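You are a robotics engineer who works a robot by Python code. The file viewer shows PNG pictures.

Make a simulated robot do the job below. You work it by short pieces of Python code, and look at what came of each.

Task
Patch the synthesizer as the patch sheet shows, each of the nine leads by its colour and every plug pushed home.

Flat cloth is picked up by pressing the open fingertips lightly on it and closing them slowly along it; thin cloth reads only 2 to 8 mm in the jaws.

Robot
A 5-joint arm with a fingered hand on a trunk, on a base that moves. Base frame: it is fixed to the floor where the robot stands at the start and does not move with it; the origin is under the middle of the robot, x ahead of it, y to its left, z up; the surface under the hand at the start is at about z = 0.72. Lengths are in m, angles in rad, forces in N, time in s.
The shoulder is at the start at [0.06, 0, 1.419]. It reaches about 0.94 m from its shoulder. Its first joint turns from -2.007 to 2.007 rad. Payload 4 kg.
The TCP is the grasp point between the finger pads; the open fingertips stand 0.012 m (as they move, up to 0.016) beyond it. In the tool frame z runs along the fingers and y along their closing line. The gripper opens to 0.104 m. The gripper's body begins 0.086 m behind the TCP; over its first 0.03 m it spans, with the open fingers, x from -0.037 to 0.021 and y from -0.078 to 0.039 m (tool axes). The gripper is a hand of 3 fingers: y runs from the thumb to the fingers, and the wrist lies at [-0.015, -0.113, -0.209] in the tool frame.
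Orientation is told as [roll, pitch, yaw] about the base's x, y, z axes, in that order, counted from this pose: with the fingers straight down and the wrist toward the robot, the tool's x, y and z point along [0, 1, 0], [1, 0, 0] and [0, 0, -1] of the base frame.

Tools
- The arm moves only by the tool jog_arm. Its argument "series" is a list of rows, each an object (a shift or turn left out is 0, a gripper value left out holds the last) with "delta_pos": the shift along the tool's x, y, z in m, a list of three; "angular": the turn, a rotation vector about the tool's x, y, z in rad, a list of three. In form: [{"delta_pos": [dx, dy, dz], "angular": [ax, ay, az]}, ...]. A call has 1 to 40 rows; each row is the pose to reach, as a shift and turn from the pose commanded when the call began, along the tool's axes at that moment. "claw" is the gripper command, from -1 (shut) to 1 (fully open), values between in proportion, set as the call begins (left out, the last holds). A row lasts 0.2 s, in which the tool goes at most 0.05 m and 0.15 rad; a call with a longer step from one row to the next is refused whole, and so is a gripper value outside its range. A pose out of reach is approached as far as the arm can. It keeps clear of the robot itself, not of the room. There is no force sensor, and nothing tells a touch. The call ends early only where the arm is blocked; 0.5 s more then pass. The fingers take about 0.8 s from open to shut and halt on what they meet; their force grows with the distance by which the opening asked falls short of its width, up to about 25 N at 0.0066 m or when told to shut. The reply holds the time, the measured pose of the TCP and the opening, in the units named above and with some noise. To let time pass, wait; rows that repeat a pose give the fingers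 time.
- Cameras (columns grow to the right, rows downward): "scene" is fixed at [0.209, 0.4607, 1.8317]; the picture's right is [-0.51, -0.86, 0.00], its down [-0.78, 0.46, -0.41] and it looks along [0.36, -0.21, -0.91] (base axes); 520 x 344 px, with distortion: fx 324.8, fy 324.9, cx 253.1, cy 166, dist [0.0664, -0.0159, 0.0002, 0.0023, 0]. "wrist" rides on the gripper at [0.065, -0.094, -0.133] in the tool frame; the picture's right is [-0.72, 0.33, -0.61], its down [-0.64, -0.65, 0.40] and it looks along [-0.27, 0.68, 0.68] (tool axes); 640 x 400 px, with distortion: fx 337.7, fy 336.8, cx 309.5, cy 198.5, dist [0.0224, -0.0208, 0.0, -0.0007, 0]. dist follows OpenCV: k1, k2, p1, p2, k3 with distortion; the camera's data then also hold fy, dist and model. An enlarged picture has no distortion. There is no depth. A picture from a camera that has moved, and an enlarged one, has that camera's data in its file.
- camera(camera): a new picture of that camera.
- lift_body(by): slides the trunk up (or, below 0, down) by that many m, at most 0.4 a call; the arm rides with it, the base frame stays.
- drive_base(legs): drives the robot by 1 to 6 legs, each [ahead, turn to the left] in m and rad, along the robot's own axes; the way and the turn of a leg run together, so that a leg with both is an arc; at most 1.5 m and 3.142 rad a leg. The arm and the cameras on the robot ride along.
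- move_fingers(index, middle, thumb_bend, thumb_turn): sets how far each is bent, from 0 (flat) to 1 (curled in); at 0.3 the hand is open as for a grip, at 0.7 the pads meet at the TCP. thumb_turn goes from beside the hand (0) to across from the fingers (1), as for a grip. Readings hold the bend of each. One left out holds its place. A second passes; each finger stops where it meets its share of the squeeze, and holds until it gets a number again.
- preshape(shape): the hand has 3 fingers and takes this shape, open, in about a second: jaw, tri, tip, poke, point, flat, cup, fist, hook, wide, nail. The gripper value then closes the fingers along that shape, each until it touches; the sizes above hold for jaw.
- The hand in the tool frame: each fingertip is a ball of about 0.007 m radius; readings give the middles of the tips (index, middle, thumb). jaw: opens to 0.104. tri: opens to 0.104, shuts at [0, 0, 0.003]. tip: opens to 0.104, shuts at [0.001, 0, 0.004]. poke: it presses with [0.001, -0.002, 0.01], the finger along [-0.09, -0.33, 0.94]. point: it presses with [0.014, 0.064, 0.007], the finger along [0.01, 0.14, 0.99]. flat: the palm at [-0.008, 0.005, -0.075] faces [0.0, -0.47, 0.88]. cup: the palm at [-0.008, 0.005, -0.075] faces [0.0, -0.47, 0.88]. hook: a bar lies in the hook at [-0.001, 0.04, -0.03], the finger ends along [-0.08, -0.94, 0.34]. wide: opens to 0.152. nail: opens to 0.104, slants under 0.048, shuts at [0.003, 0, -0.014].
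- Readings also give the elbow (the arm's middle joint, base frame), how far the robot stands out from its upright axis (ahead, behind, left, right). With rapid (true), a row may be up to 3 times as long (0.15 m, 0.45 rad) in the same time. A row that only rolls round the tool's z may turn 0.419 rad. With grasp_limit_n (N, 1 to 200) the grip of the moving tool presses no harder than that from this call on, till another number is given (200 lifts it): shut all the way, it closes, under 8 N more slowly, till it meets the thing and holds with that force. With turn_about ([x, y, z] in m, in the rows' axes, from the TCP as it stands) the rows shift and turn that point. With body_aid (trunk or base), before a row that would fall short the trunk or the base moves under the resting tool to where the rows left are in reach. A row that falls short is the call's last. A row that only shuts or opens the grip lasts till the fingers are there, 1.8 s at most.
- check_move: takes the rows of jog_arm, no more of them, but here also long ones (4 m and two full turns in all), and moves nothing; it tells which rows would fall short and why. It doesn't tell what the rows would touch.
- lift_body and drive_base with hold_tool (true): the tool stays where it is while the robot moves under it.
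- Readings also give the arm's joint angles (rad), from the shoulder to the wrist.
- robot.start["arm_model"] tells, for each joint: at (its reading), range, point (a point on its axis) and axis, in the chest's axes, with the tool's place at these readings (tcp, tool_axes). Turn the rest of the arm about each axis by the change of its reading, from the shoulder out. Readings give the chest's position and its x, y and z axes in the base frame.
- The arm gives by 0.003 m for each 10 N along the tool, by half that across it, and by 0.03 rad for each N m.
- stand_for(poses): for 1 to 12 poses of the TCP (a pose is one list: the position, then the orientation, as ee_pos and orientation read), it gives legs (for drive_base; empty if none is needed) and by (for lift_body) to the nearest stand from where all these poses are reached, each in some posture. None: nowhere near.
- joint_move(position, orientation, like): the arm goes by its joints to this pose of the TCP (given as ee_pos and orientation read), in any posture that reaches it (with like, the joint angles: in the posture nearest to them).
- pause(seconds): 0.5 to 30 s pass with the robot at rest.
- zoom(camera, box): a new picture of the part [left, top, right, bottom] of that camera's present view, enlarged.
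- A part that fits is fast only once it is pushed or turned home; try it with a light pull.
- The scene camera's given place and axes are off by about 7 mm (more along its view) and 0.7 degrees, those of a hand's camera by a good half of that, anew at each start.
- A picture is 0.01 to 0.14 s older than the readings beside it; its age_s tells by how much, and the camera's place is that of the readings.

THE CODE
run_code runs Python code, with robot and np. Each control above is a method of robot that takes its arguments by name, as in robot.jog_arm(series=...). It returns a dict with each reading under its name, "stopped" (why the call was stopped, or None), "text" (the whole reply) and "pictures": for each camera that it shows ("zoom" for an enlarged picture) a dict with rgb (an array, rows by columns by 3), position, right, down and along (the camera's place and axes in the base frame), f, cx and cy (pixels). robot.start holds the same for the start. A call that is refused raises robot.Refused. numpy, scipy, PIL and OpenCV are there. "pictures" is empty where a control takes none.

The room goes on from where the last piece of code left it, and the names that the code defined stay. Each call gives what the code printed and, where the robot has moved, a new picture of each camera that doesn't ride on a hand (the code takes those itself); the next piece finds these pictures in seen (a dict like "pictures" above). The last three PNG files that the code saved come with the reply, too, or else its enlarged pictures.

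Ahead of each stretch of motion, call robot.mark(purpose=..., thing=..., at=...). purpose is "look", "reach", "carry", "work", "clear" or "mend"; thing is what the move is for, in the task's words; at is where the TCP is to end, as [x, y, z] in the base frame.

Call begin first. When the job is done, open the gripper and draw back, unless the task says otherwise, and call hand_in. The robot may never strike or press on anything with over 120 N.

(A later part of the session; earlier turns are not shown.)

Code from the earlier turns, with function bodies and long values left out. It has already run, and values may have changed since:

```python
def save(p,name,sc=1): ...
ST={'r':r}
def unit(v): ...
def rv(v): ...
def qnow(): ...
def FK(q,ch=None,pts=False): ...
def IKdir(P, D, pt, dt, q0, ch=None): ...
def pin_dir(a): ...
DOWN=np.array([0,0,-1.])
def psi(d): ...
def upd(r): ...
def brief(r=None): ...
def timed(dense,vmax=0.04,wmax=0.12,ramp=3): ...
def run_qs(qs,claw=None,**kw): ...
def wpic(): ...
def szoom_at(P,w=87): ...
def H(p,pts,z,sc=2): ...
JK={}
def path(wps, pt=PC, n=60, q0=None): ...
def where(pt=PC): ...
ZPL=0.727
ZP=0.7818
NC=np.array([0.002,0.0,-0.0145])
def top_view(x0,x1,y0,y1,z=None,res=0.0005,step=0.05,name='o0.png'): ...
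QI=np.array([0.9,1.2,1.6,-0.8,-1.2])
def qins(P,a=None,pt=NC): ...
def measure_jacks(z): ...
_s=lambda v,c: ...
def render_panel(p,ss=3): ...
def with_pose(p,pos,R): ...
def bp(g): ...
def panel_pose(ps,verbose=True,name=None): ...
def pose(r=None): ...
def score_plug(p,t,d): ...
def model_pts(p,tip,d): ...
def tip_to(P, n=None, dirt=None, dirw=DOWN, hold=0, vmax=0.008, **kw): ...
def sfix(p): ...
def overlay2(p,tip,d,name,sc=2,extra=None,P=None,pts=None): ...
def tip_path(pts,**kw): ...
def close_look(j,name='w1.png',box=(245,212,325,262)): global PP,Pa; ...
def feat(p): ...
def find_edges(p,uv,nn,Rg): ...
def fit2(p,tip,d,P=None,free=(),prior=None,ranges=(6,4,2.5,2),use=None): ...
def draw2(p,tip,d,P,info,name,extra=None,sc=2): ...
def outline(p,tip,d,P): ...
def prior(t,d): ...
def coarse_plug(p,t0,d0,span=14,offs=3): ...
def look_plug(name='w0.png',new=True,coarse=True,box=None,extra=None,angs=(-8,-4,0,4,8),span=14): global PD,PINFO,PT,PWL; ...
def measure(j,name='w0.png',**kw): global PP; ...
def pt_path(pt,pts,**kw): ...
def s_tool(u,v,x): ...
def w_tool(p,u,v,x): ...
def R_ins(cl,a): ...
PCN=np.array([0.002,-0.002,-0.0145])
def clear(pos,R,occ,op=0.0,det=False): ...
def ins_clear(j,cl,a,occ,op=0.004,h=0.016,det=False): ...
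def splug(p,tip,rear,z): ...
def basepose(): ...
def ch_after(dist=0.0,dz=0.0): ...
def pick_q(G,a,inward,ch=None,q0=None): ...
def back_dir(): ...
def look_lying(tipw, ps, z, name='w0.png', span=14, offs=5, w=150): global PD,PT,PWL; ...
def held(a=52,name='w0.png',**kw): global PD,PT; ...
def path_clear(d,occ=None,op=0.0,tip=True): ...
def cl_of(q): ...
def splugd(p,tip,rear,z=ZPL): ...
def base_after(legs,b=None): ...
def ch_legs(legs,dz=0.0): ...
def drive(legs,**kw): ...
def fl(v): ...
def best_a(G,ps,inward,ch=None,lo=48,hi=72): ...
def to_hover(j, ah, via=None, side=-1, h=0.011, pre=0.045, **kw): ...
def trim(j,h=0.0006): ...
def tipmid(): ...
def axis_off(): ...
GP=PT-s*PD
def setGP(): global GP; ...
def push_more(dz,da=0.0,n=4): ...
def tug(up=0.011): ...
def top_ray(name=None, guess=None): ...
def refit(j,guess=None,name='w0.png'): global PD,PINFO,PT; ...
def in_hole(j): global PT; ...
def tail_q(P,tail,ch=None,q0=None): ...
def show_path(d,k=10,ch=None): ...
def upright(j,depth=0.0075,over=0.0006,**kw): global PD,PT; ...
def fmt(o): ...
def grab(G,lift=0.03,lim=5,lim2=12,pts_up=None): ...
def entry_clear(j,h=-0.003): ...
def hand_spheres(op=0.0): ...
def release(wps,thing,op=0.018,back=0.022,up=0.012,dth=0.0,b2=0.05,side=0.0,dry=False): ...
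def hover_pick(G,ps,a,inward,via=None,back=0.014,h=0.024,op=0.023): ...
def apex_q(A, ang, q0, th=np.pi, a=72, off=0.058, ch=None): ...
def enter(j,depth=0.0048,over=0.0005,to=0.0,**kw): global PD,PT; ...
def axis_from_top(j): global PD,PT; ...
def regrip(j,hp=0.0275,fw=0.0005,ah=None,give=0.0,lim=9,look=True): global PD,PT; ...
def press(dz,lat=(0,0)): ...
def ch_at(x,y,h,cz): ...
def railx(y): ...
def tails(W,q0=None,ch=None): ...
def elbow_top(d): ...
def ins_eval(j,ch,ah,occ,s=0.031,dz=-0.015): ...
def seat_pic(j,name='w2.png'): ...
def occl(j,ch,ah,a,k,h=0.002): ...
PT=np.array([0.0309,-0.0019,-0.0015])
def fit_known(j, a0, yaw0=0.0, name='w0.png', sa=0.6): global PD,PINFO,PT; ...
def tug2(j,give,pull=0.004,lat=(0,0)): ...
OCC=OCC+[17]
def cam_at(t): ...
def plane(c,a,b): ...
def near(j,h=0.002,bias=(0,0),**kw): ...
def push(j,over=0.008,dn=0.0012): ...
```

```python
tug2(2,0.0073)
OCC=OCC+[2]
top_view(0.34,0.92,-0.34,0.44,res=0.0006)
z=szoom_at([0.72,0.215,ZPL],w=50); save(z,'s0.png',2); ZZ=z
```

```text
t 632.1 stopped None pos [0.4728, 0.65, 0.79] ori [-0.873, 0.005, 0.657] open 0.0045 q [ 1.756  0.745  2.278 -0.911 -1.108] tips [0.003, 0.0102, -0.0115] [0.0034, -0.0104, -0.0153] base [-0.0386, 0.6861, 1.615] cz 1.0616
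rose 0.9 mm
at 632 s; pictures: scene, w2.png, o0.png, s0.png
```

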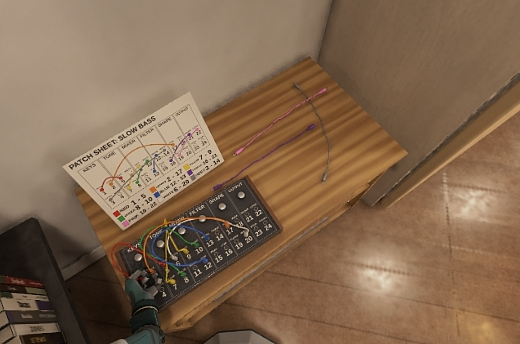

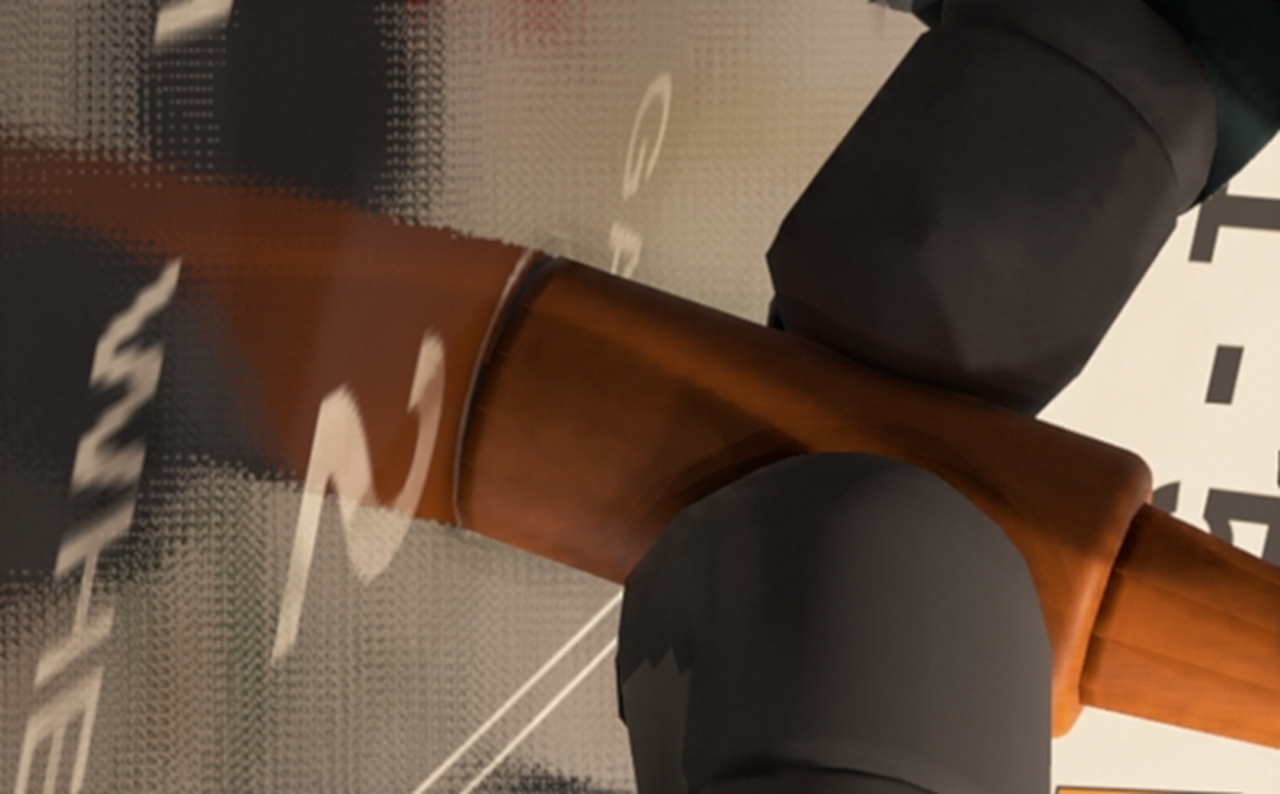

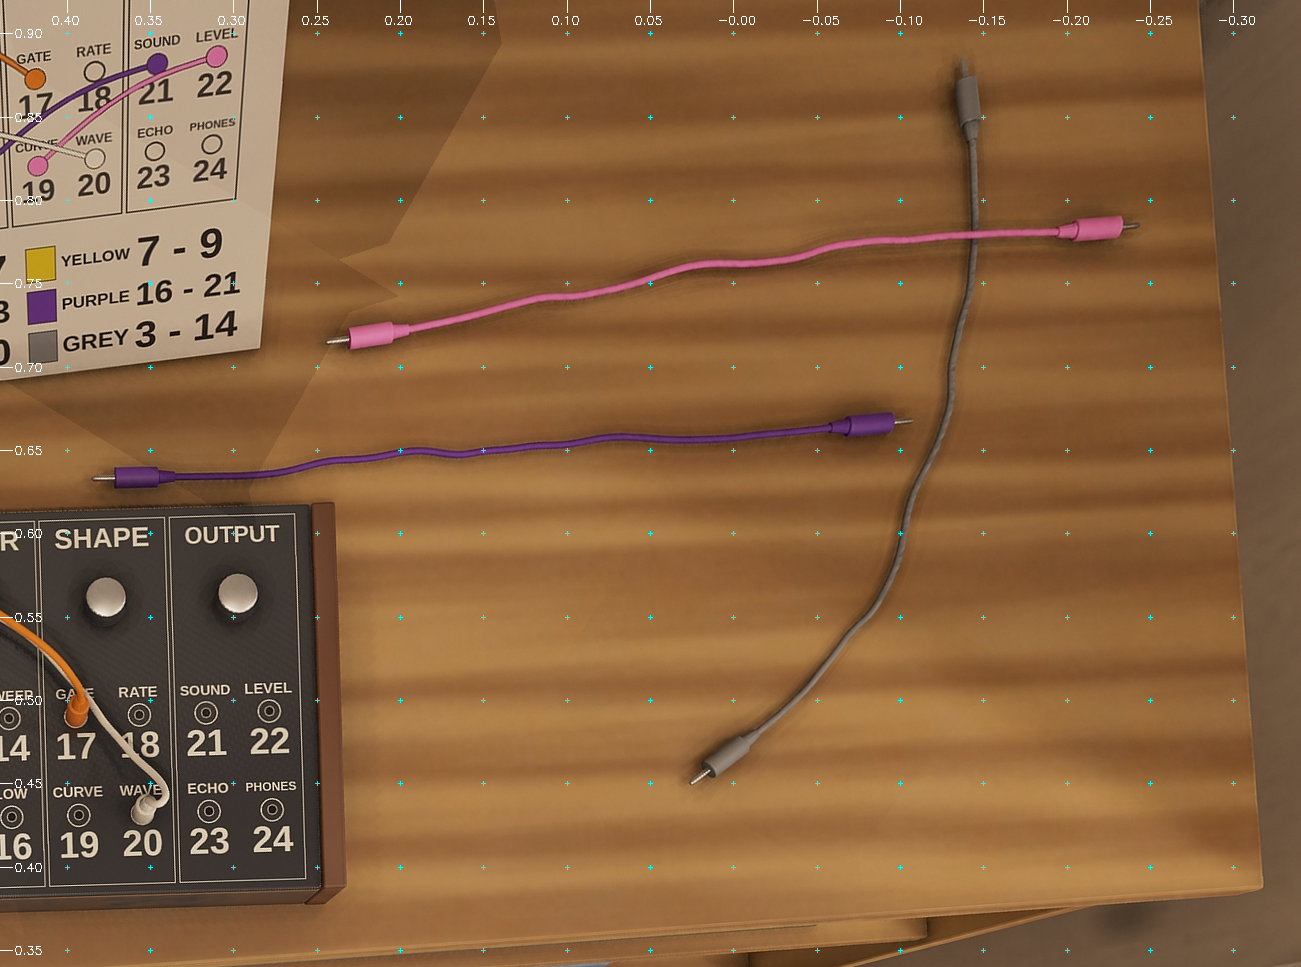

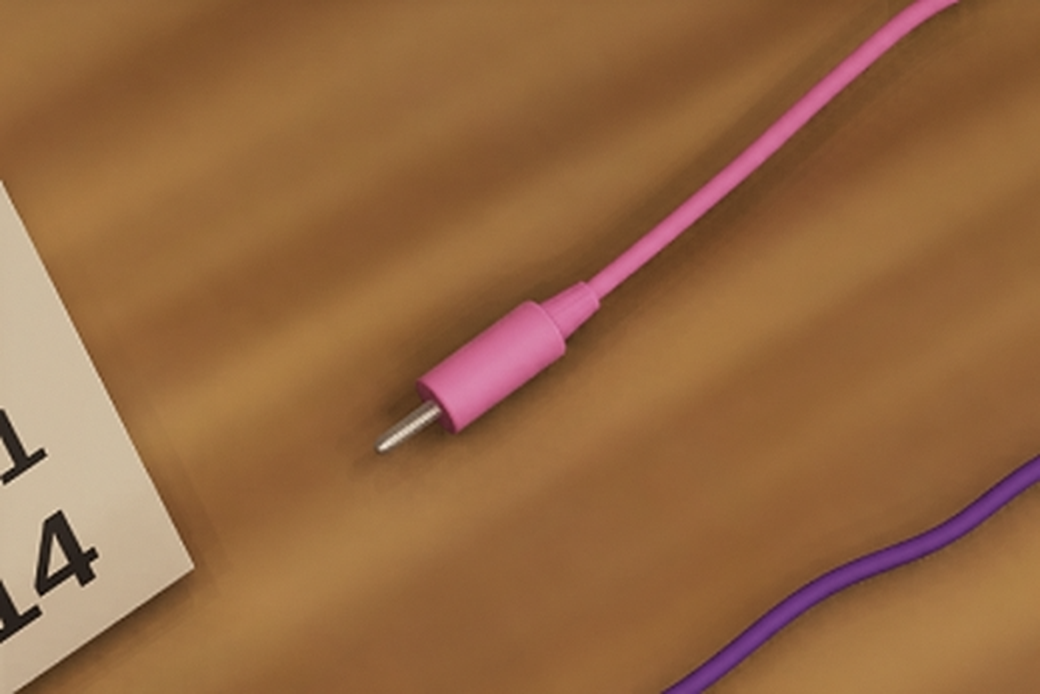

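```python
KT,KPS=splugd(ZZ,(377,452),(594,291)); KG=KT-0.0315*psi(KPS); KG[2]=0.727; print(KG)
def rx(y): return -0.002-(y+0.245)*0.04
for cz in (1.06,1.0):
  for y in (-0.245,-0.2,-0.15):
    ch=ch_at(rx(y),y,1.615,cz)
    for a in range(70,86,2):
        q,e,p_=pick_q(KG,a,False,ch)
        if -5<p_-KPS<0: print(cz,y,a,np.round(q,2),'e %.4f psi %.1f'%(e,p_))
def scan(j,occ,ys,ahs=(48,56)):
    print('jack',j,'occ+',[k for k in occ if k not in OCC])
    for y in ys:
        ch=ch_at(rx(y),y,1.615,1.06); s=''
        for ah in ahs:
            q,e=IKdir(JK[j]+[0,0,-0.015],DOWN,PCN+0.031*pin_dir(ah),pin_dir(ah),QI,ch); p,R=FK(q,ch); yv=R[:,1]; o=clear(p,R,occ,0,True); o.pop('panel')
            s+=' | ah%d e%.3f q0 %.2f q2 %.2f cl %.0f %s'%(ah,e,q[0],q[2],np.degrees(np.arctan2(yv[1],yv[0])),fmt(o))
        print('  ',y,s)
scan(22,OCC,(-0.245,-0.15),(56,64))
scan(19,OCC+[22],(-0.245,0.0,0.1,0.2,0.3,0.4))
scan(14,OCC+[22,19],(0.42,0.47,0.52))
scan(3,OCC+[22,19,14],(0.1,0.2,0.3,0.4,0.5,0.6))
scan(21,OCC+[22,19,14,3],(-0.245,-0.1,0.0,0.1,0.2,0.3,0.38))
scan(16,OCC+[22,19,14,3,21],(-0.245,0.1,0.2,0.3,0.4,0.5))
```

```text
tip [0.7142 0.2448 0.727 ] psi 99.2 len 0.0509
[0.71926974 0.2137101  0.727     ]
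1.06 -0.245 72 [1.15 1.68 0.21 0.51 0.5 ] e 0.0294 psi 94.3
1.06 -0.245 74 [1.15 1.68 0.21 0.52 0.45] e 0.0366 psi 96.5
1.06 -0.245 76 [1.15 1.68 0.21 0.53 0.4 ] e 0.0433 psi 98.8
1.06 -0.2 76 [1.2  1.58 0.39 0.48 0.39] e 0.0000 psi 96.3
1.06 -0.2 78 [1.2  1.64 0.28 0.55 0.34] e 0.0000 psi 98.8
1.06 -0.15 78 [1.25 1.44 0.68 0.35 0.34] e 0.0000 psi 95.4
1.06 -0.15 80 [1.25 1.45 0.65 0.38 0.28] e 0.0000 psi 97.9
1.0 -0.245 72 [1.15 1.59 0.21 0.62 0.49] e 0.0002 psi 94.6
1.0 -0.245 74 [1.15 1.59 0.21 0.63 0.45] e 0.0080 psi 96.8
1.0 -0.245 76 [1.15 1.59 0.21 0.64 0.4 ] e 0.0151 psi 99.0
1.0 -0.2 76 [1.2  1.39 0.6  0.46 0.39] e 0.0000 psi 96.3
1.0 -0.2 78 [1.2  1.41 0.56 0.5  0.34] e 0.0000 psi 98.8
1.0 -0.15 78 [1.25 1.29 0.79 0.38 0.34] e 0.0000 psi 95.4
1.0 -0.15 80 [1.25 1.3  0.77 0.41 0.28] e 0.0000 psi 97.9
jack 22 occ+ []
   -0.245  | ah56 e0.000 q0 0.82 q2 1.73 cl 94 {} | ah64 e0.000 q0 0.81 q2 1.75 cl 96 {}
   -0.15  | ah56 e0.000 q0 0.93 q2 1.95 cl 87 {} | ah64 e0.000 q0 0.92 q2 1.97 cl 90 {}
jack 19 occ+ [22]
   -0.245  | ah48 e0.000 q0 0.66 q2 1.50 cl 100 {20: -8.5} | ah56 e0.000 q0 0.65 q2 1.54 cl 103 {20: -8.8}
   0.0  | ah48 e0.000 q0 0.93 q2 2.16 cl 84 {20: -2.6} | ah56 e0.000 q0 0.92 q2 2.18 cl 87 {20: -3.9}
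   0.1  | ah48 e0.000 q0 1.09 q2 2.32 cl 75 {20: 2.8} | ah56 e0.000 q0 1.09 q2 2.34 cl 78 {20: 1.5}
   0.2  | ah48 e0.000 q0 1.28 q2 2.43 cl 64 {20: 8.5} | ah56 e0.000 q0 1.28 q2 2.44 cl 67 {20: 7.3}
   0.3  | ah48 e0.000 q0 1.50 q2 2.47 cl 51 {20: 13.9} | ah56 e0.000 q0 1.49 q2 2.48 cl 55 {20: 12.9}
   0.4  | ah48 e0.000 q0 1.72 q2 2.45 cl 39 {20: 18.1} | ah56 e0.000 q0 1.72 q2 2.46 cl 42 {20: 17.3}
jack 14 occ+ [22, 19]
   0.42  | ah48 e0.000 q0 1.67 q2 2.29 cl 41 {10: 10.0, 13: 3.9, 17: 19.1, 19: 16.3} | ah56 e0.000 q0 1.67 q2 2.31 cl 45 {10: 4.6, 12: 17.6, 13: 1.3, 17: 18.2, 19: 14.5}
   0.47  | ah48 e0.000 q0 1.77 q2 2.26 cl 36 {10: 10.9, 13: 6.5, 19: 19.2} | ah56 e0.000 q0 1.76 q2 2.28 cl 39 {10: 3.1, 12: 17.2, 13: 3.7, 17: 19.9, 19: 17.8}
   0.52  | ah48 e0.000 q0 1.86 q2 2.22 cl 31 {10: 12.8, 13: 9.2} | ah56 e0.000 q0 1.86 q2 2.24 cl 34 {10: 3.3, 12: 16.5, 13: 5.8}
jack 3 occ+ [22, 19, 14]
   0.1  | ah48 e0.000 q0 0.70 q2 1.66 cl 97 {} | ah56 e0.000 q0 0.70 q2 1.70 cl 100 {7: 20.0}
   0.2  | ah48 e0.000 q0 0.81 q2 1.94 cl 91 {} | ah56 e0.000 q0 0.80 q2 1.97 cl 94 {}
   0.3  | ah48 e0.000 q0 0.94 q2 2.16 cl 83 {} | ah56 e0.000 q0 0.93 q2 2.18 cl 87 {}
   0.4  | ah48 e0.000 q0 1.10 q2 2.32 cl 74 {} | ah56 e0.000 q0 1.10 q2 2.34 cl 78 {}
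   0.5  | ah48 e0.000 q0 1.30 q2 2.42 cl 63 {} | ah56 e0.000 q0 1.29 q2 2.44 cl 67 {}
   0.6  | ah48 e0.000 q0 1.51 q2 2.46 cl 51 {} | ah56 e0.000 q0 1.50 q2 2.48 cl 54 {}
jack 21 occ+ [22, 19, 14, 3]
   -0.245  | ah48 e0.000 q0 0.78 q2 1.58 cl 92 {20: 6.9, 22: -7.5} | ah56 e0.000 q0 0.78 q2 1.62 cl 96 {20: -1.0, 22: -8.2}
   -0.1  | ah48 e0.000 q0 0.95 q2 1.95 cl 83 {20: 11.7, 22: -1.9} | ah56 e0.000 q0 0.95 q2 1.98 cl 86 {20: 2.0, 22: -3.2}
   0.0  | ah48 e0.000 q0 1.10 q2 2.12 cl 74 {20: 17.4, 17: 17.2, 22: 3.0} | ah56 e0.000 q0 1.09 q2 2.15 cl 78 {20: 7.3, 17: 18.4, 22: 1.7, 19: 18.1}
   0.1  | ah48 e0.000 q0 1.27 q2 2.24 cl 65 {20: 19.6, 17: 15.2, 22: 8.1} | ah56 e0.000 q0 1.26 q2 2.26 cl 68 {20: 10.0, 17: 14.9, 22: 6.9, 19: 17.3}
   0.2  | ah48 e0.000 q0 1.46 q2 2.30 cl 54 {17: 11.6, 22: 13.0} | ah56 e0.000 q0 1.45 q2 2.32 cl 57 {20: 11.2, 17: 11.1, 22: 12.0, 19: 16.9}
   0.3  | ah48 e0.000 q0 1.66 q2 2.29 cl 42 {20: 16.2, 17: 10.0, 22: 17.0} | ah56 e0.000 q0 1.65 q2 2.32 cl 46 {20: 9.4, 17: 4.9, 22: 16.1, 19: 17.6}
   0.38  | ah48 e0.000 q0 1.81 q2 2.25 cl 33 {20: 12.2, 17: 11.7, 22: 19.4} | ah56 e0.000 q0 1.81 q2 2.27 cl 37 {20: 5.1, 17: 3.0, 22: 18.6, 19: 16.9}
jack 16 occ+ [22, 19, 14, 3, 21]
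   -0.245  | ah48 e0.000 q0 0.63 q2 1.35 cl 101 {20: 19.3, 19: -8.7} | ah56 e0.000 q0 0.62 q2 1.40 cl 105 {20: 17.2, 19: -8.8}
   0.1  | ah48 e0.000 q0 1.03 q2 2.26 cl 78 {12: 18.6, 19: 1.5} | ah56 e0.000 q0 1.02 q2 2.28 cl 82 {19: 0.1}
   0.2  | ah48 e0.000 q0 1.21 q2 2.39 cl 68 {12: 15.8, 19: 7.5} | ah56 e0.000 q0 1.20 q2 2.41 cl 72 {12: 16.1, 19: 6.2}
   0.3  | ah48 e0.000 q0 1.42 q2 2.46 cl 56 {12: 12.3, 19: 13.4} | ah56 e0.000 q0 1.41 q2 2.47 cl 60 {12: 12.1, 19: 12.3}
   0.4  | ah48 e0.000 q0 1.64 q2 2.46 cl 43 {12: 10.0, 19: 18.4} | ah56 e0.000 q0 1.63 q2 2.48 cl 47 {12: 5.4, 19: 17.5}
   0.5  | ah48 e0.000 q0 1.85 q2 2.40 cl 31 {12: 12.6, 13: 17.2} | ah56 e0.000 q0 1.85 q2 2.42 cl 35 {12: 3.2}
at 632 s; pictures: none, as the robot has not moved
```

```python
wps=[(np.array([0.44,0.655,0.93]),2.7,-1.1),(np.array([0.435,0.62,1.0]),np.pi,-0.75)]
release(wps,'x',back=0.008,up=0.02,b2=0.024,dry=True)
release(wps,"orange plug in jack 2",back=0.008,up=0.02,b2=0.024)
save(wpic(),'w1.png',2)
```

```text
least room {7: 17.5, 1: 4.7, 2: 2.1, 'panel': 8.4}
least room {7: 17.5, 1: 4.7, 2: 2.1, 'panel': 8.4}
t 636.0 stopped None pos [0.4285, 0.6143, 0.989] ori [0.001, 0.647, 0.497] open 0.0189 q [ 1.866  0.478  1.538  1.126 -0.747] tips [0.0021, 0.0169, -0.0135] [0.0027, -0.0173, -0.0167] base [-0.0386, 0.686, 1.615] cz 1.061
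at 636 s; pictures: scene, w1.png
```

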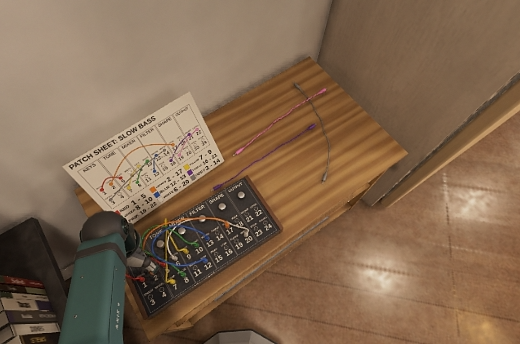

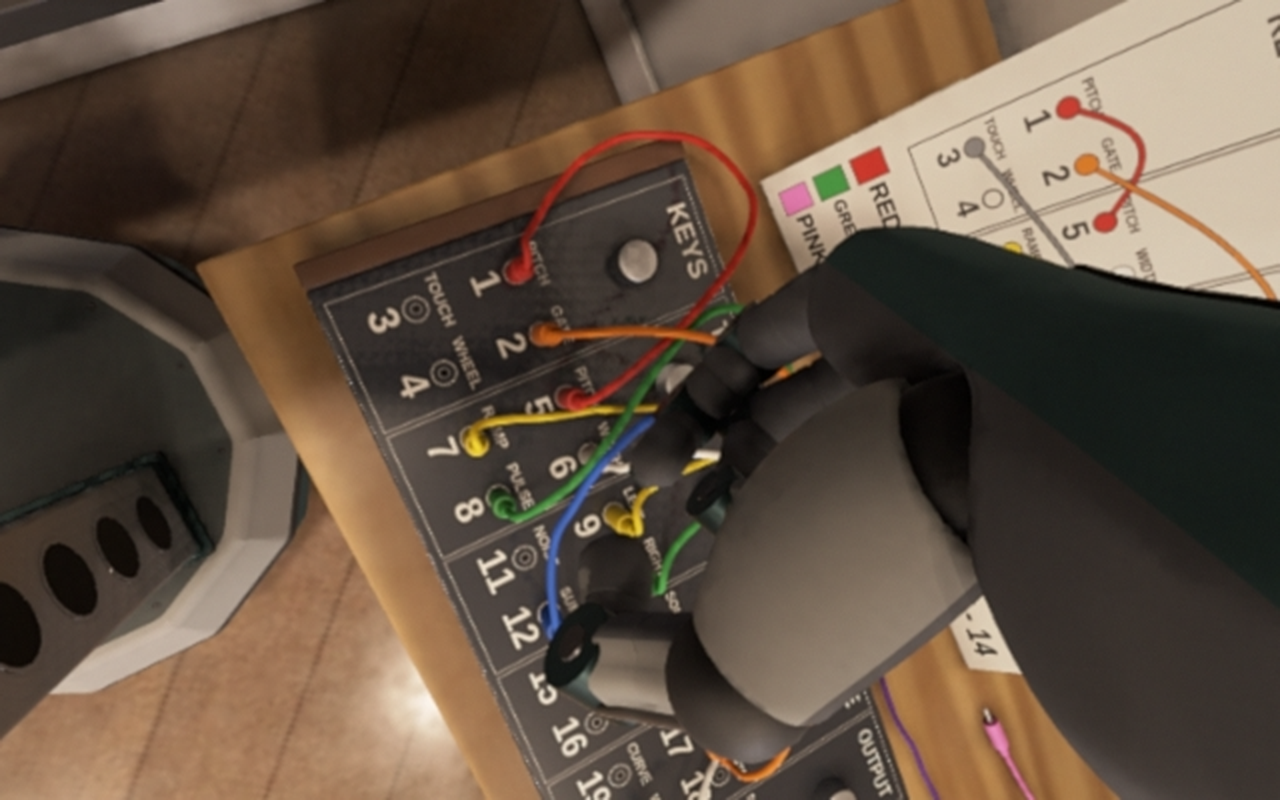

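```python
robot.mark(purpose='reach',thing="pink lead's left plug",at=fl(KG))
drive([[-0.45,0.0]])
b=basepose(); L=b[1]+0.19; want=np.arctan2(b[1]+0.19,b[0]+0.002); t=float(np.clip(2*(want-b[2]),-0.04,0.04)); print(b,want,t,base_after([[-L,t]]))
drive([[-L,t]],hold_tool=True)
for a in (75,77,79):
    q,e,p_=pick_q(KG,a,False); print(a,np.round(q,2),'e %.4f psi %.1f'%(e,p_))
print(where(NC))
```

```text
t 638.8 stopped None pos [0.4507, 0.1505, 0.9905] ori [-0.004, 0.643, 0.501] open 0.0189 q [ 1.866  0.476  1.539  1.122 -0.749] tips [0.0021, 0.0169, -0.0135] [0.0027, -0.0173, -0.0167] base [-0.0195, 0.2245, 1.618] cz 1.0603
[-0.0195  0.2245  1.618 ] 1.612990809906487 -0.010018380187026388 [-0.00201565 -0.18962934  1.60798162]
t 647.5 stopped None pos [0.4524, 0.1467, 0.9894] ori [0.0, 0.644, 0.498] open 0.0189 q [1.082 0.604 1.335 1.199 0.026] tips [0.0021, 0.0169, -0.0135] [0.0027, -0.0173, -0.0167] base [-0.0012, -0.1928, 1.601] cz 1.0598
75 [1.19 1.5  0.56 0.39 0.42] e 0.0000 psi 94.9
77 [1.19 1.52 0.52 0.42 0.37] e 0.0000 psi 97.3
79 [1.19 1.54 0.47 0.46 0.31] e 0.0000 psi 99.8
[0.45909304 0.15261557 1.00099566]
at 647 s; pictures: scene
```

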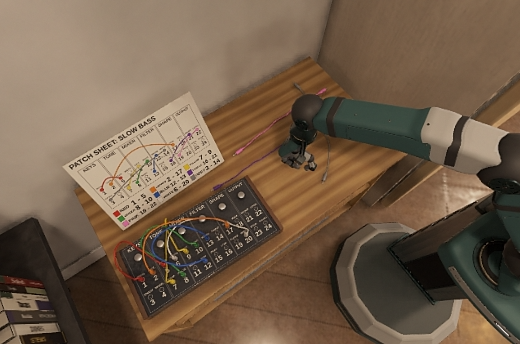

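```python
hover_pick(KG,KPS,76,False,via=[(np.array([0.60,0.17,0.90]),2.8,0.2)],op=0.019)
r_=look_lying(KT,KPS,0.727)
```

```text
least clearance (np.float64(0.0874), 'panel', 59) lowest tip -0.0463
hand psi 95.1
t 650.3 stopped None pos [0.7178, 0.2015, 0.7365] ori [0.247, 0.002, 0.087] open 0.0189 q [1.206 1.398 0.702 0.36  0.396] tips [0.0021, 0.0169, -0.0135] [0.0027, -0.0173, -0.0167] base [-0.0012, -0.1926, 1.601] cz 1.0611
tip [ 0.0411 -0.0002  0.0183] a 75.3 yaw -3.4 tau 3.2 rb 5.93 [48, 20, 19, 7, 10, 4, 5, 0] alts [(86, 3.5, -0.0), (86, 3.7, -0.0), (82, 1.9, -0.2), (81, 1.8, -0.2), (76, -1.5, 1.0)]
free fit: centre [0.7177 0.2189 0.7291] psi 98.4 pitch -0.5 | on plane [0.719  0.2188 0.727 ] psi 98.7
at 650 s; pictures: scene, w0.png
```

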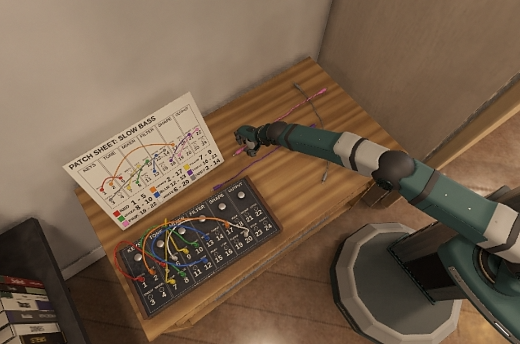

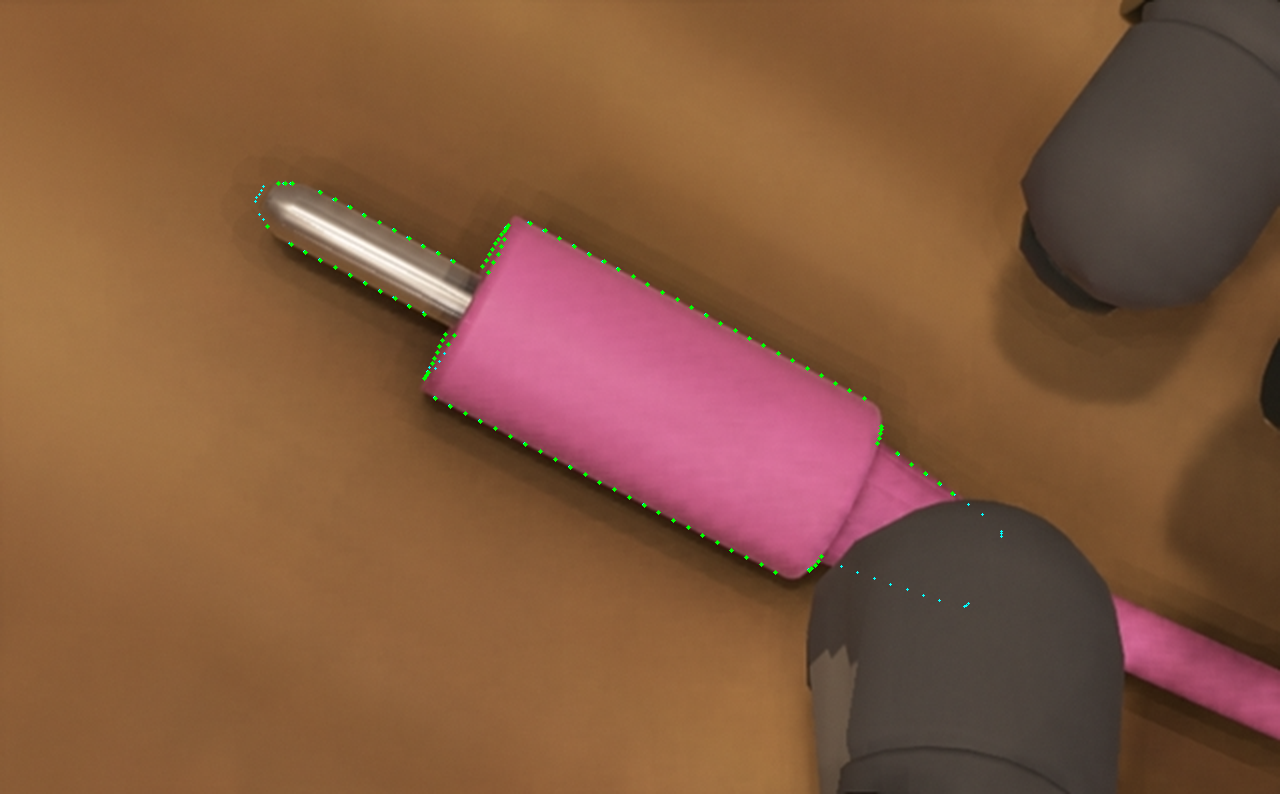

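```python
def pinch(G,lim=5):
    p0=where(NC); G=np.array(G,float)
    pt_path(NC,[p0+(G-p0)*np.array([min(1,s*1.5),min(1,s*1.5),s]) for s in (0.3,0.62,0.87,1.0)])
    print('down at',np.round(where(NC),4))
    upd(robot.jog_arm(series=[{'delta_pos':[0,0,0]}],claw=-1,grasp_limit_n=lim)); brief()
def lean(a0,a1,inward=False,shift=(0,0),up=0.0015):
    p1=where(NC); n=int(np.ceil(abs(a1-a0)/4))+1; qs=[]; q=qnow()
    for s in np.linspace(0,1,n+1)[1:]:
        u=s*s*(3-2*s)*0.5+s*0.5
        q,e,p_=pick_q(p1+np.r_[np.array(shift)*u,up*min(1,3*s)],a0+(a1-a0)*u,inward,q0=q); assert e<2e-3; qs.append(q)
    run_qs(np.array(qs)); print('hand psi %.1f'%p_,np.round(where(NC),4))
G=r_[0]-0.0315*psi(r_[1])+psi(r_[1]-90)*0.0012; G[2]=0.7272; print(G)
pinch(G); held(a=76,name='w1.png')
lean(76,57,shift=(-0.004,0))
held(a=60,span=24); print(axis_off())
```

```text
[0.72087533 0.21453069 0.7272    ]
t 651.4 stopped None pos [0.7221, 0.2185, 0.714] ori [0.248, 0.002, 0.102] open 0.019 q [1.19  1.546 0.469 0.443 0.398] tips [0.0021, 0.0169, -0.0135] [0.0027, -0.0173, -0.0167] base [-0.0012, -0.1926, 1.601] cz 1.0612
down at [0.7223 0.2169 0.7285]
t 652.3 stopped None pos [0.7225, 0.2181, 0.7138] ori [0.248, 0.002, 0.102] open 0.0091 q [1.19  1.546 0.469 0.442 0.398] tips [0.0022, 0.0097, -0.0136] [0.0027, -0.0141, -0.0149] base [-0.0012, -0.1926, 1.601] cz 1.0611
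tip [ 0.032  -0.0041 -0.0085] a 75.2 yaw -3.3 tau 7.7 rb 5.98 [29, 20, 14, 10, 9, 5, 14, 0] alts [(61, 7.7, -0.1), (61, 7.6, -0.1), (61, 7.7, -0.1), (50, 12.5, -2.2), (40, -1.5, 3.4)]
pinch to tip 30.6 mm, axis off the pinch [ 0.4 -0.4 -1.7]
t 654.3 stopped None pos [0.72, 0.2223, 0.7159] ori [0.575, -0.001, -0.213] open 0.0059 q [1.196 1.401 0.859 0.045 0.82 ] tips [0.004, 0.0088, -0.0136] [0.0034, -0.0132, -0.0144] base [-0.0012, -0.1926, 1.601] cz 1.0611
hand psi 77.8 [0.7187 0.2162 0.7292]
tip [ 0.0275 -0.0061  0.0017] a 59.3 yaw -7.5 tau -3.2 rb 5.97 [26, 20, 20, 0, 10, 4, 12, 0] alts [(61, -3.6, 0.2), (61, -3.7, 0.1), (60, -3.9, 0.2), (60, -3.9, 0.2), (55, 2.8, -2.7)]
pinch to tip 30.5 mm, axis off the pinch [-0.5 -0.1  0.8]
(np.float64(0.028773439551491437), array([-0.00073039, -0.00013229,  0.00119798]))
at 654 s; pictures: scene, w1.png, w0.png
```

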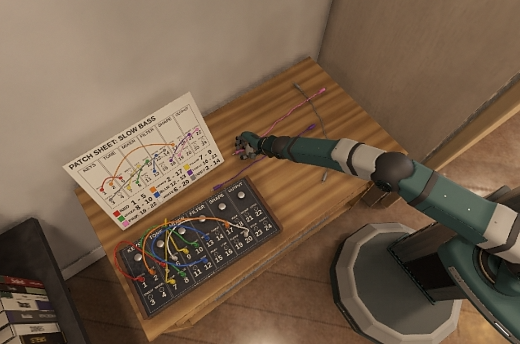

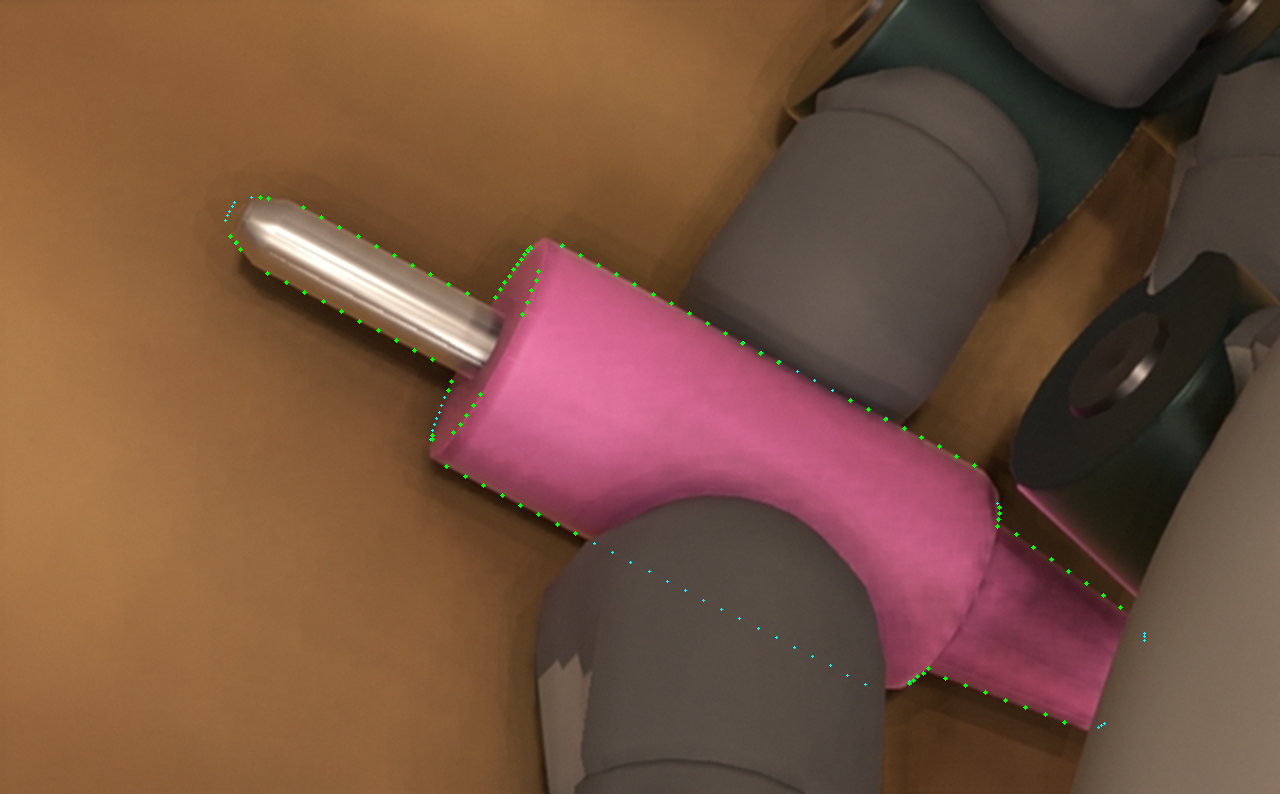

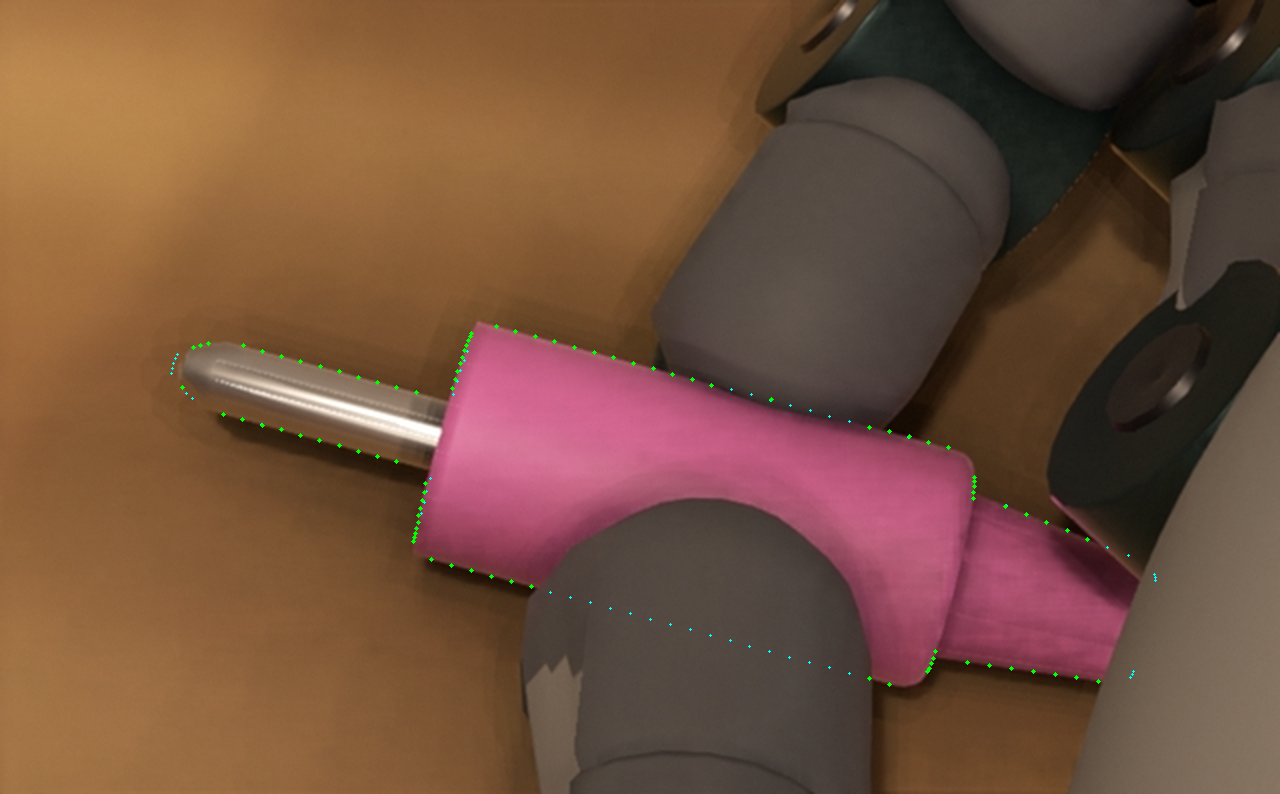

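```python
p0=where(NC)
WB=tails([(p0+[0,-0.002,0.028],(-0.12,-1,-0.04)),((0.724,0.19,0.82),(0.02,-0.92,-0.35)),((0.735,0.12,0.93),(0.06,-0.62,-0.76)),((0.755,0.0,1.06),(0.03,-0.3,-0.95)),((0.762,-0.11,1.17),(0,-0.05,-1)),((0.725,-0.11,1.228),(-0.05,0,-1)),((0.58,-0.025,1.232),(-0.15,-0.03,-1)),((0.44,0.062,1.215),(-0.25,-0.10,-1))])
WL=tails([((0.433,0.065,1.185),(-0.27,-0.12,-1)),((0.452,0.093,1.157),(-0.22,-0.15,-1)),((0.50,0.155,1.115),(-0.2,-0.27,-0.95)),((0.535,0.215,1.06),(-0.05,-0.5,-0.85))],q0=WB[-1])
d=path(WB,pt=NC,n=120)
robot.mark(purpose='carry',thing="pink lead's first plug to jack 22",at=fl(JK[22]+[0,0,0.03]))
run_qs(np.vstack([qnow(),timed(d,vmax=0.032,ramp=6)]),grasp_limit_n=12)
look_plug(); print(axis_off())
z=szoom_at([0.43,0.06,0.77],w=90); save(z,'s1.png',2); ZZ=z
```

```text
[0.719 0.214 0.757] [1.2  1.34 0.87 0.16 0.87] th 2.36 e 0.0000
[0.724 0.19  0.82 ] [ 1.23  1.35  1.19 -0.97  0.83] th 1.57 e 0.0000
[0.735 0.12  0.93 ] [ 1.32  1.25  1.29 -1.24  1.3 ] th 1.30 e 0.0000
[0.755 0.    1.06 ] [ 1.47  1.    1.44 -1.2   1.69] th 1.24 e 0.0000
[ 0.762 -0.11   1.17 ] [ 1.6   0.79  1.48 -1.03  1.96] th 1.24 e 0.0000
[ 0.725 -0.11   1.228] [ 1.6   0.57  1.65 -0.93  2.02] th 1.29 e 0.0000
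[ 0.58  -0.025  1.232] [ 1.45  0.18  2.16 -0.95  2.01] th 1.39 e 0.0000
[0.44  0.062 1.215] [ 1.23 -0.15  2.51 -0.86  2.02] th 1.50 e 0.0000
[0.433 0.065 1.185] [ 1.22 -0.1   2.56 -0.93  2.01] th 1.53 e 0.0000
[0.452 0.093 1.157] [ 1.18  0.08  2.5  -1.08  1.97] th 1.50 e 0.0000
[0.5   0.155 1.115] [ 1.12  0.32  2.28 -1.06  1.86] th 1.54 e 0.0000
[0.535 0.215 1.06 ] [ 1.07  0.56  2.08 -1.09  1.57] th 1.54 e 0.0000
t 663.9 stopped None pos [0.4489, 0.0745, 1.2177] ori [1.908, 0.306, -0.478] open 0.0043 q [ 1.227 -0.14   2.513 -0.874  2.018] tips [0.0038, 0.008, -0.0136] [0.004, -0.0114, -0.0149] base [-0.0012, -0.1926, 1.601] cz 1.0611
tip [ 0.0289 -0.0019  0.0013] a 64.8 yaw 0.5 tau -3.7 rb 5.97 [24, 20, 20, 0, 8, 5, 14, 0] alts [(63, -3.6, 0.3), (62, -3.5, 0.4), (61, -4.0, 0.9), (58, 4.0, -3.0), (58, 3.7, -3.0)]
(np.float64(0.02925945318650227), array([-0.00144543, -0.00046099,  0.00307693]))
at 668 s; pictures: scene, w0.png, s1.png
```

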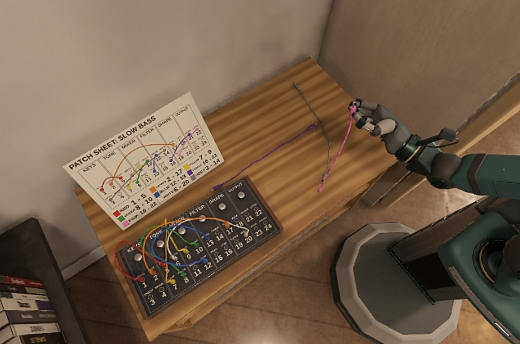

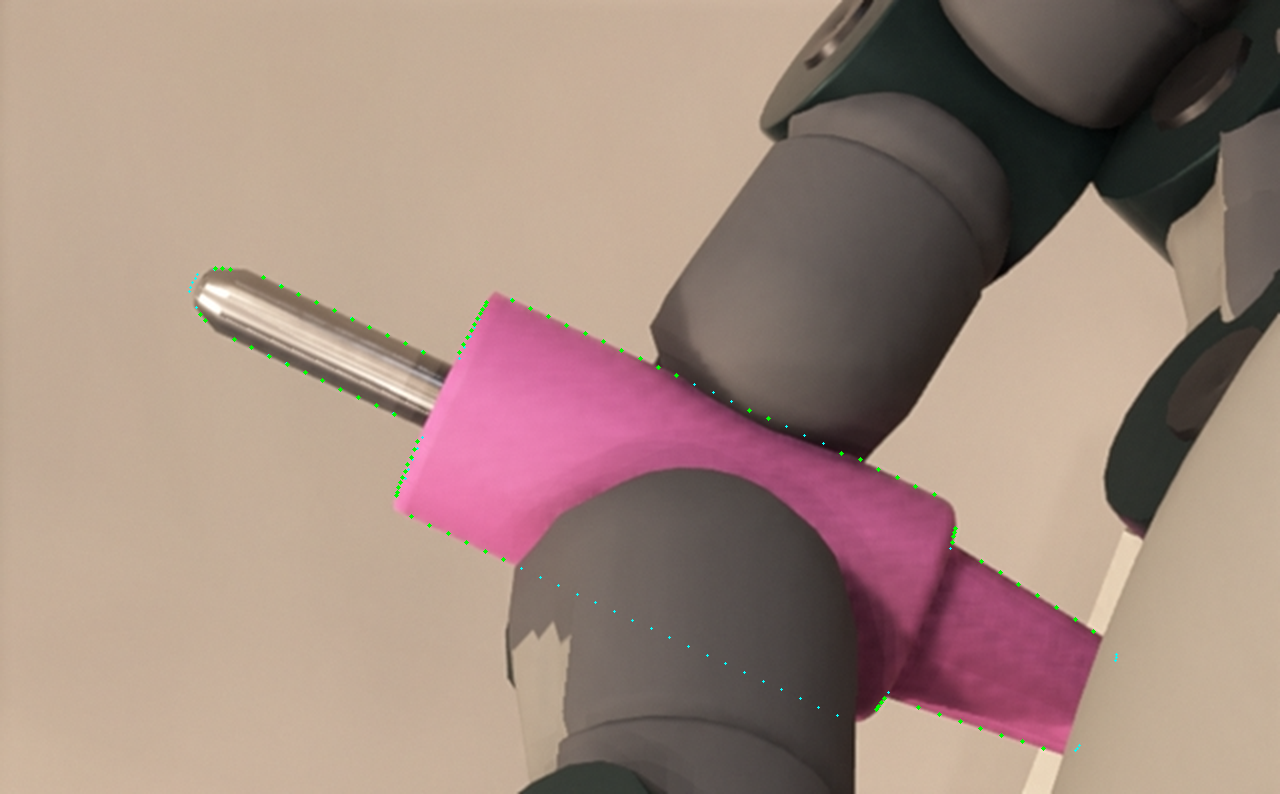

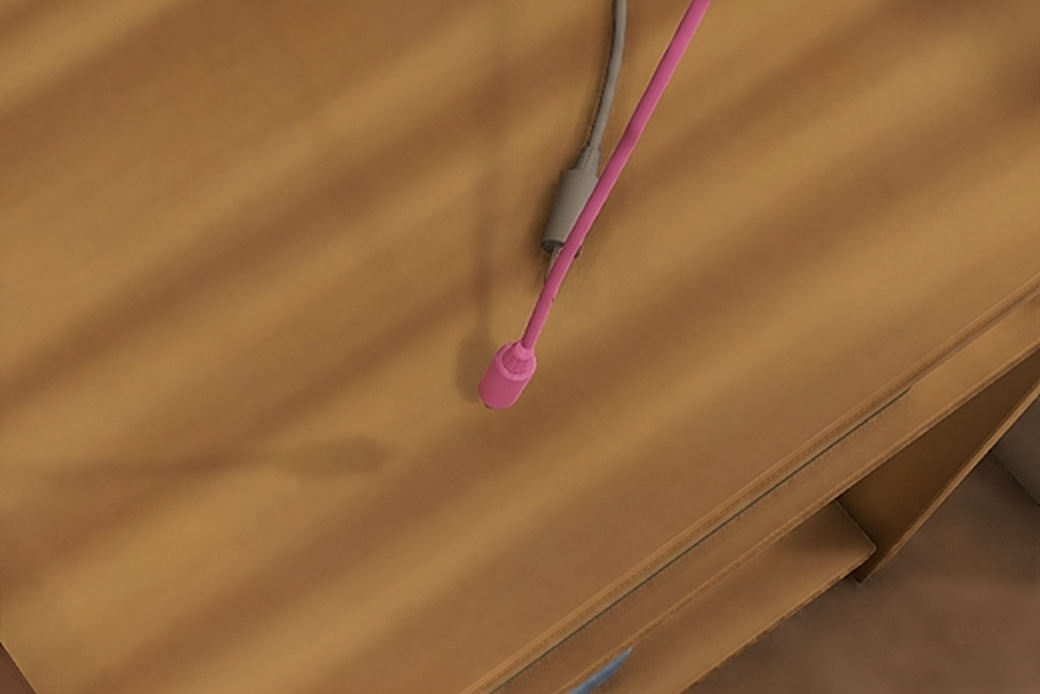

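```python
print(np.round(H(ZZ,[(490,405)],0.76),3))
WL=tails([((0.438,0.064,1.185),(-0.27,-0.12,-1)),((0.456,0.093,1.157),(-0.22,-0.15,-1)),((0.495,0.155,1.115),(-0.2,-0.27,-0.95)),((0.522,0.215,1.06),(-0.08,-0.5,-0.85))])
via=WL+[(np.array([0.525,0.26,0.995]),1.7,0.65),(np.array([0.505,0.28,0.945]),1.92,-0.35),(np.array([0.487,0.285,0.895]),2.1,-1.0)]
d=path(via,pt=NC,n=100); show_path(d,12); path_clear(d)
run_qs(timed(d,vmax=0.03,ramp=4))
z=szoom_at([0.49,0.19,0.78],w=150); save(z,'s1.png',2)
look_plug(span=24); print(axis_off())
```

```text
[[0.421 0.076 0.76 ]]
[0.438 0.064 1.185] [ 1.23 -0.08  2.55 -0.97  1.83] th 1.50 e 0.0000
[0.456 0.093 1.157] [ 1.19  0.1   2.49 -1.11  1.79] th 1.47 e 0.0000
[0.495 0.155 1.115] [ 1.12  0.31  2.3  -1.09  1.68] th 1.52 e 0.0000
[0.522 0.215 1.06 ] [ 1.07  0.52  2.12 -1.09  1.41] th 1.55 e 0.0000
[0.442 0.062 1.215] tail [-0.32  0.05 -0.95] [ 1.23 -0.14  2.51 -0.87  2.02] th 1.50
[0.458 0.096 1.154] tail [-0.21 -0.15 -0.97] [ 1.19  0.11  2.48 -1.12  1.79] th 1.47
[0.501 0.166 1.106] tail [-0.19 -0.3  -0.94] [ 1.11  0.35  2.27 -1.09  1.65] th 1.53
[0.522 0.22  1.054] tail [-0.06 -0.54 -0.84] [ 1.06  0.53  2.11 -1.08  1.37] th 1.56
[0.525 0.249 1.015] tail [ 0.08 -0.83 -0.56] [ 1.03  0.59  2.04 -0.99  0.94] th 1.64
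[0.524 0.265 0.985] tail [ 0.21 -0.97 -0.14] [ 1.    0.6   1.99 -0.85  0.48] th 1.73
[0.514 0.275 0.964] tail [ 0.33 -0.89  0.32] [ 0.96  0.59  1.96 -0.71  0.01] th 1.84
[0.503 0.281 0.939] tail [ 0.37 -0.61  0.7 ] [ 0.93  0.6   1.93 -0.59 -0.45] th 1.94
[0.49  0.285 0.904] tail [ 0.33 -0.21  0.92] [ 0.89  0.64  1.9  -0.48 -0.89] th 2.07
[0.487 0.285 0.895] tail [ 0.3  -0.1   0.95] [ 0.88  0.65  1.9  -0.45 -1.  ] th 2.10
least clearance (np.float64(0.1017), 20, 99) lowest tip 0.0827
t 675.5 stopped None pos [0.4983, 0.2838, 0.8856] ori [-0.812, -0.064, 1.468] open 0.0053 q [ 0.878  0.653  1.902 -0.449 -1.   ] tips [0.0044, 0.0079, -0.0146] [0.0036, -0.0135, -0.015] base [-0.0012, -0.1926, 1.601] cz 1.0611
tip [ 0.0298 -0.0027 -0.0016] a 70.3 yaw -0.4 tau 1.8 rb 5.96 [28, 19, 20, 0, 8, 6, 13, 1] alts [(64, 1.7, 0.0), (63, 0.0, -0.0), (61, -1.5, 1.7), (61, -1.6, 1.7), (61, -1.6, 1.8)]
(np.float64(0.028738937891482658), array([-0.00124287,  0.00027615,  0.00348428]))
at 676 s; pictures: scene, s1.png, w0.png
```

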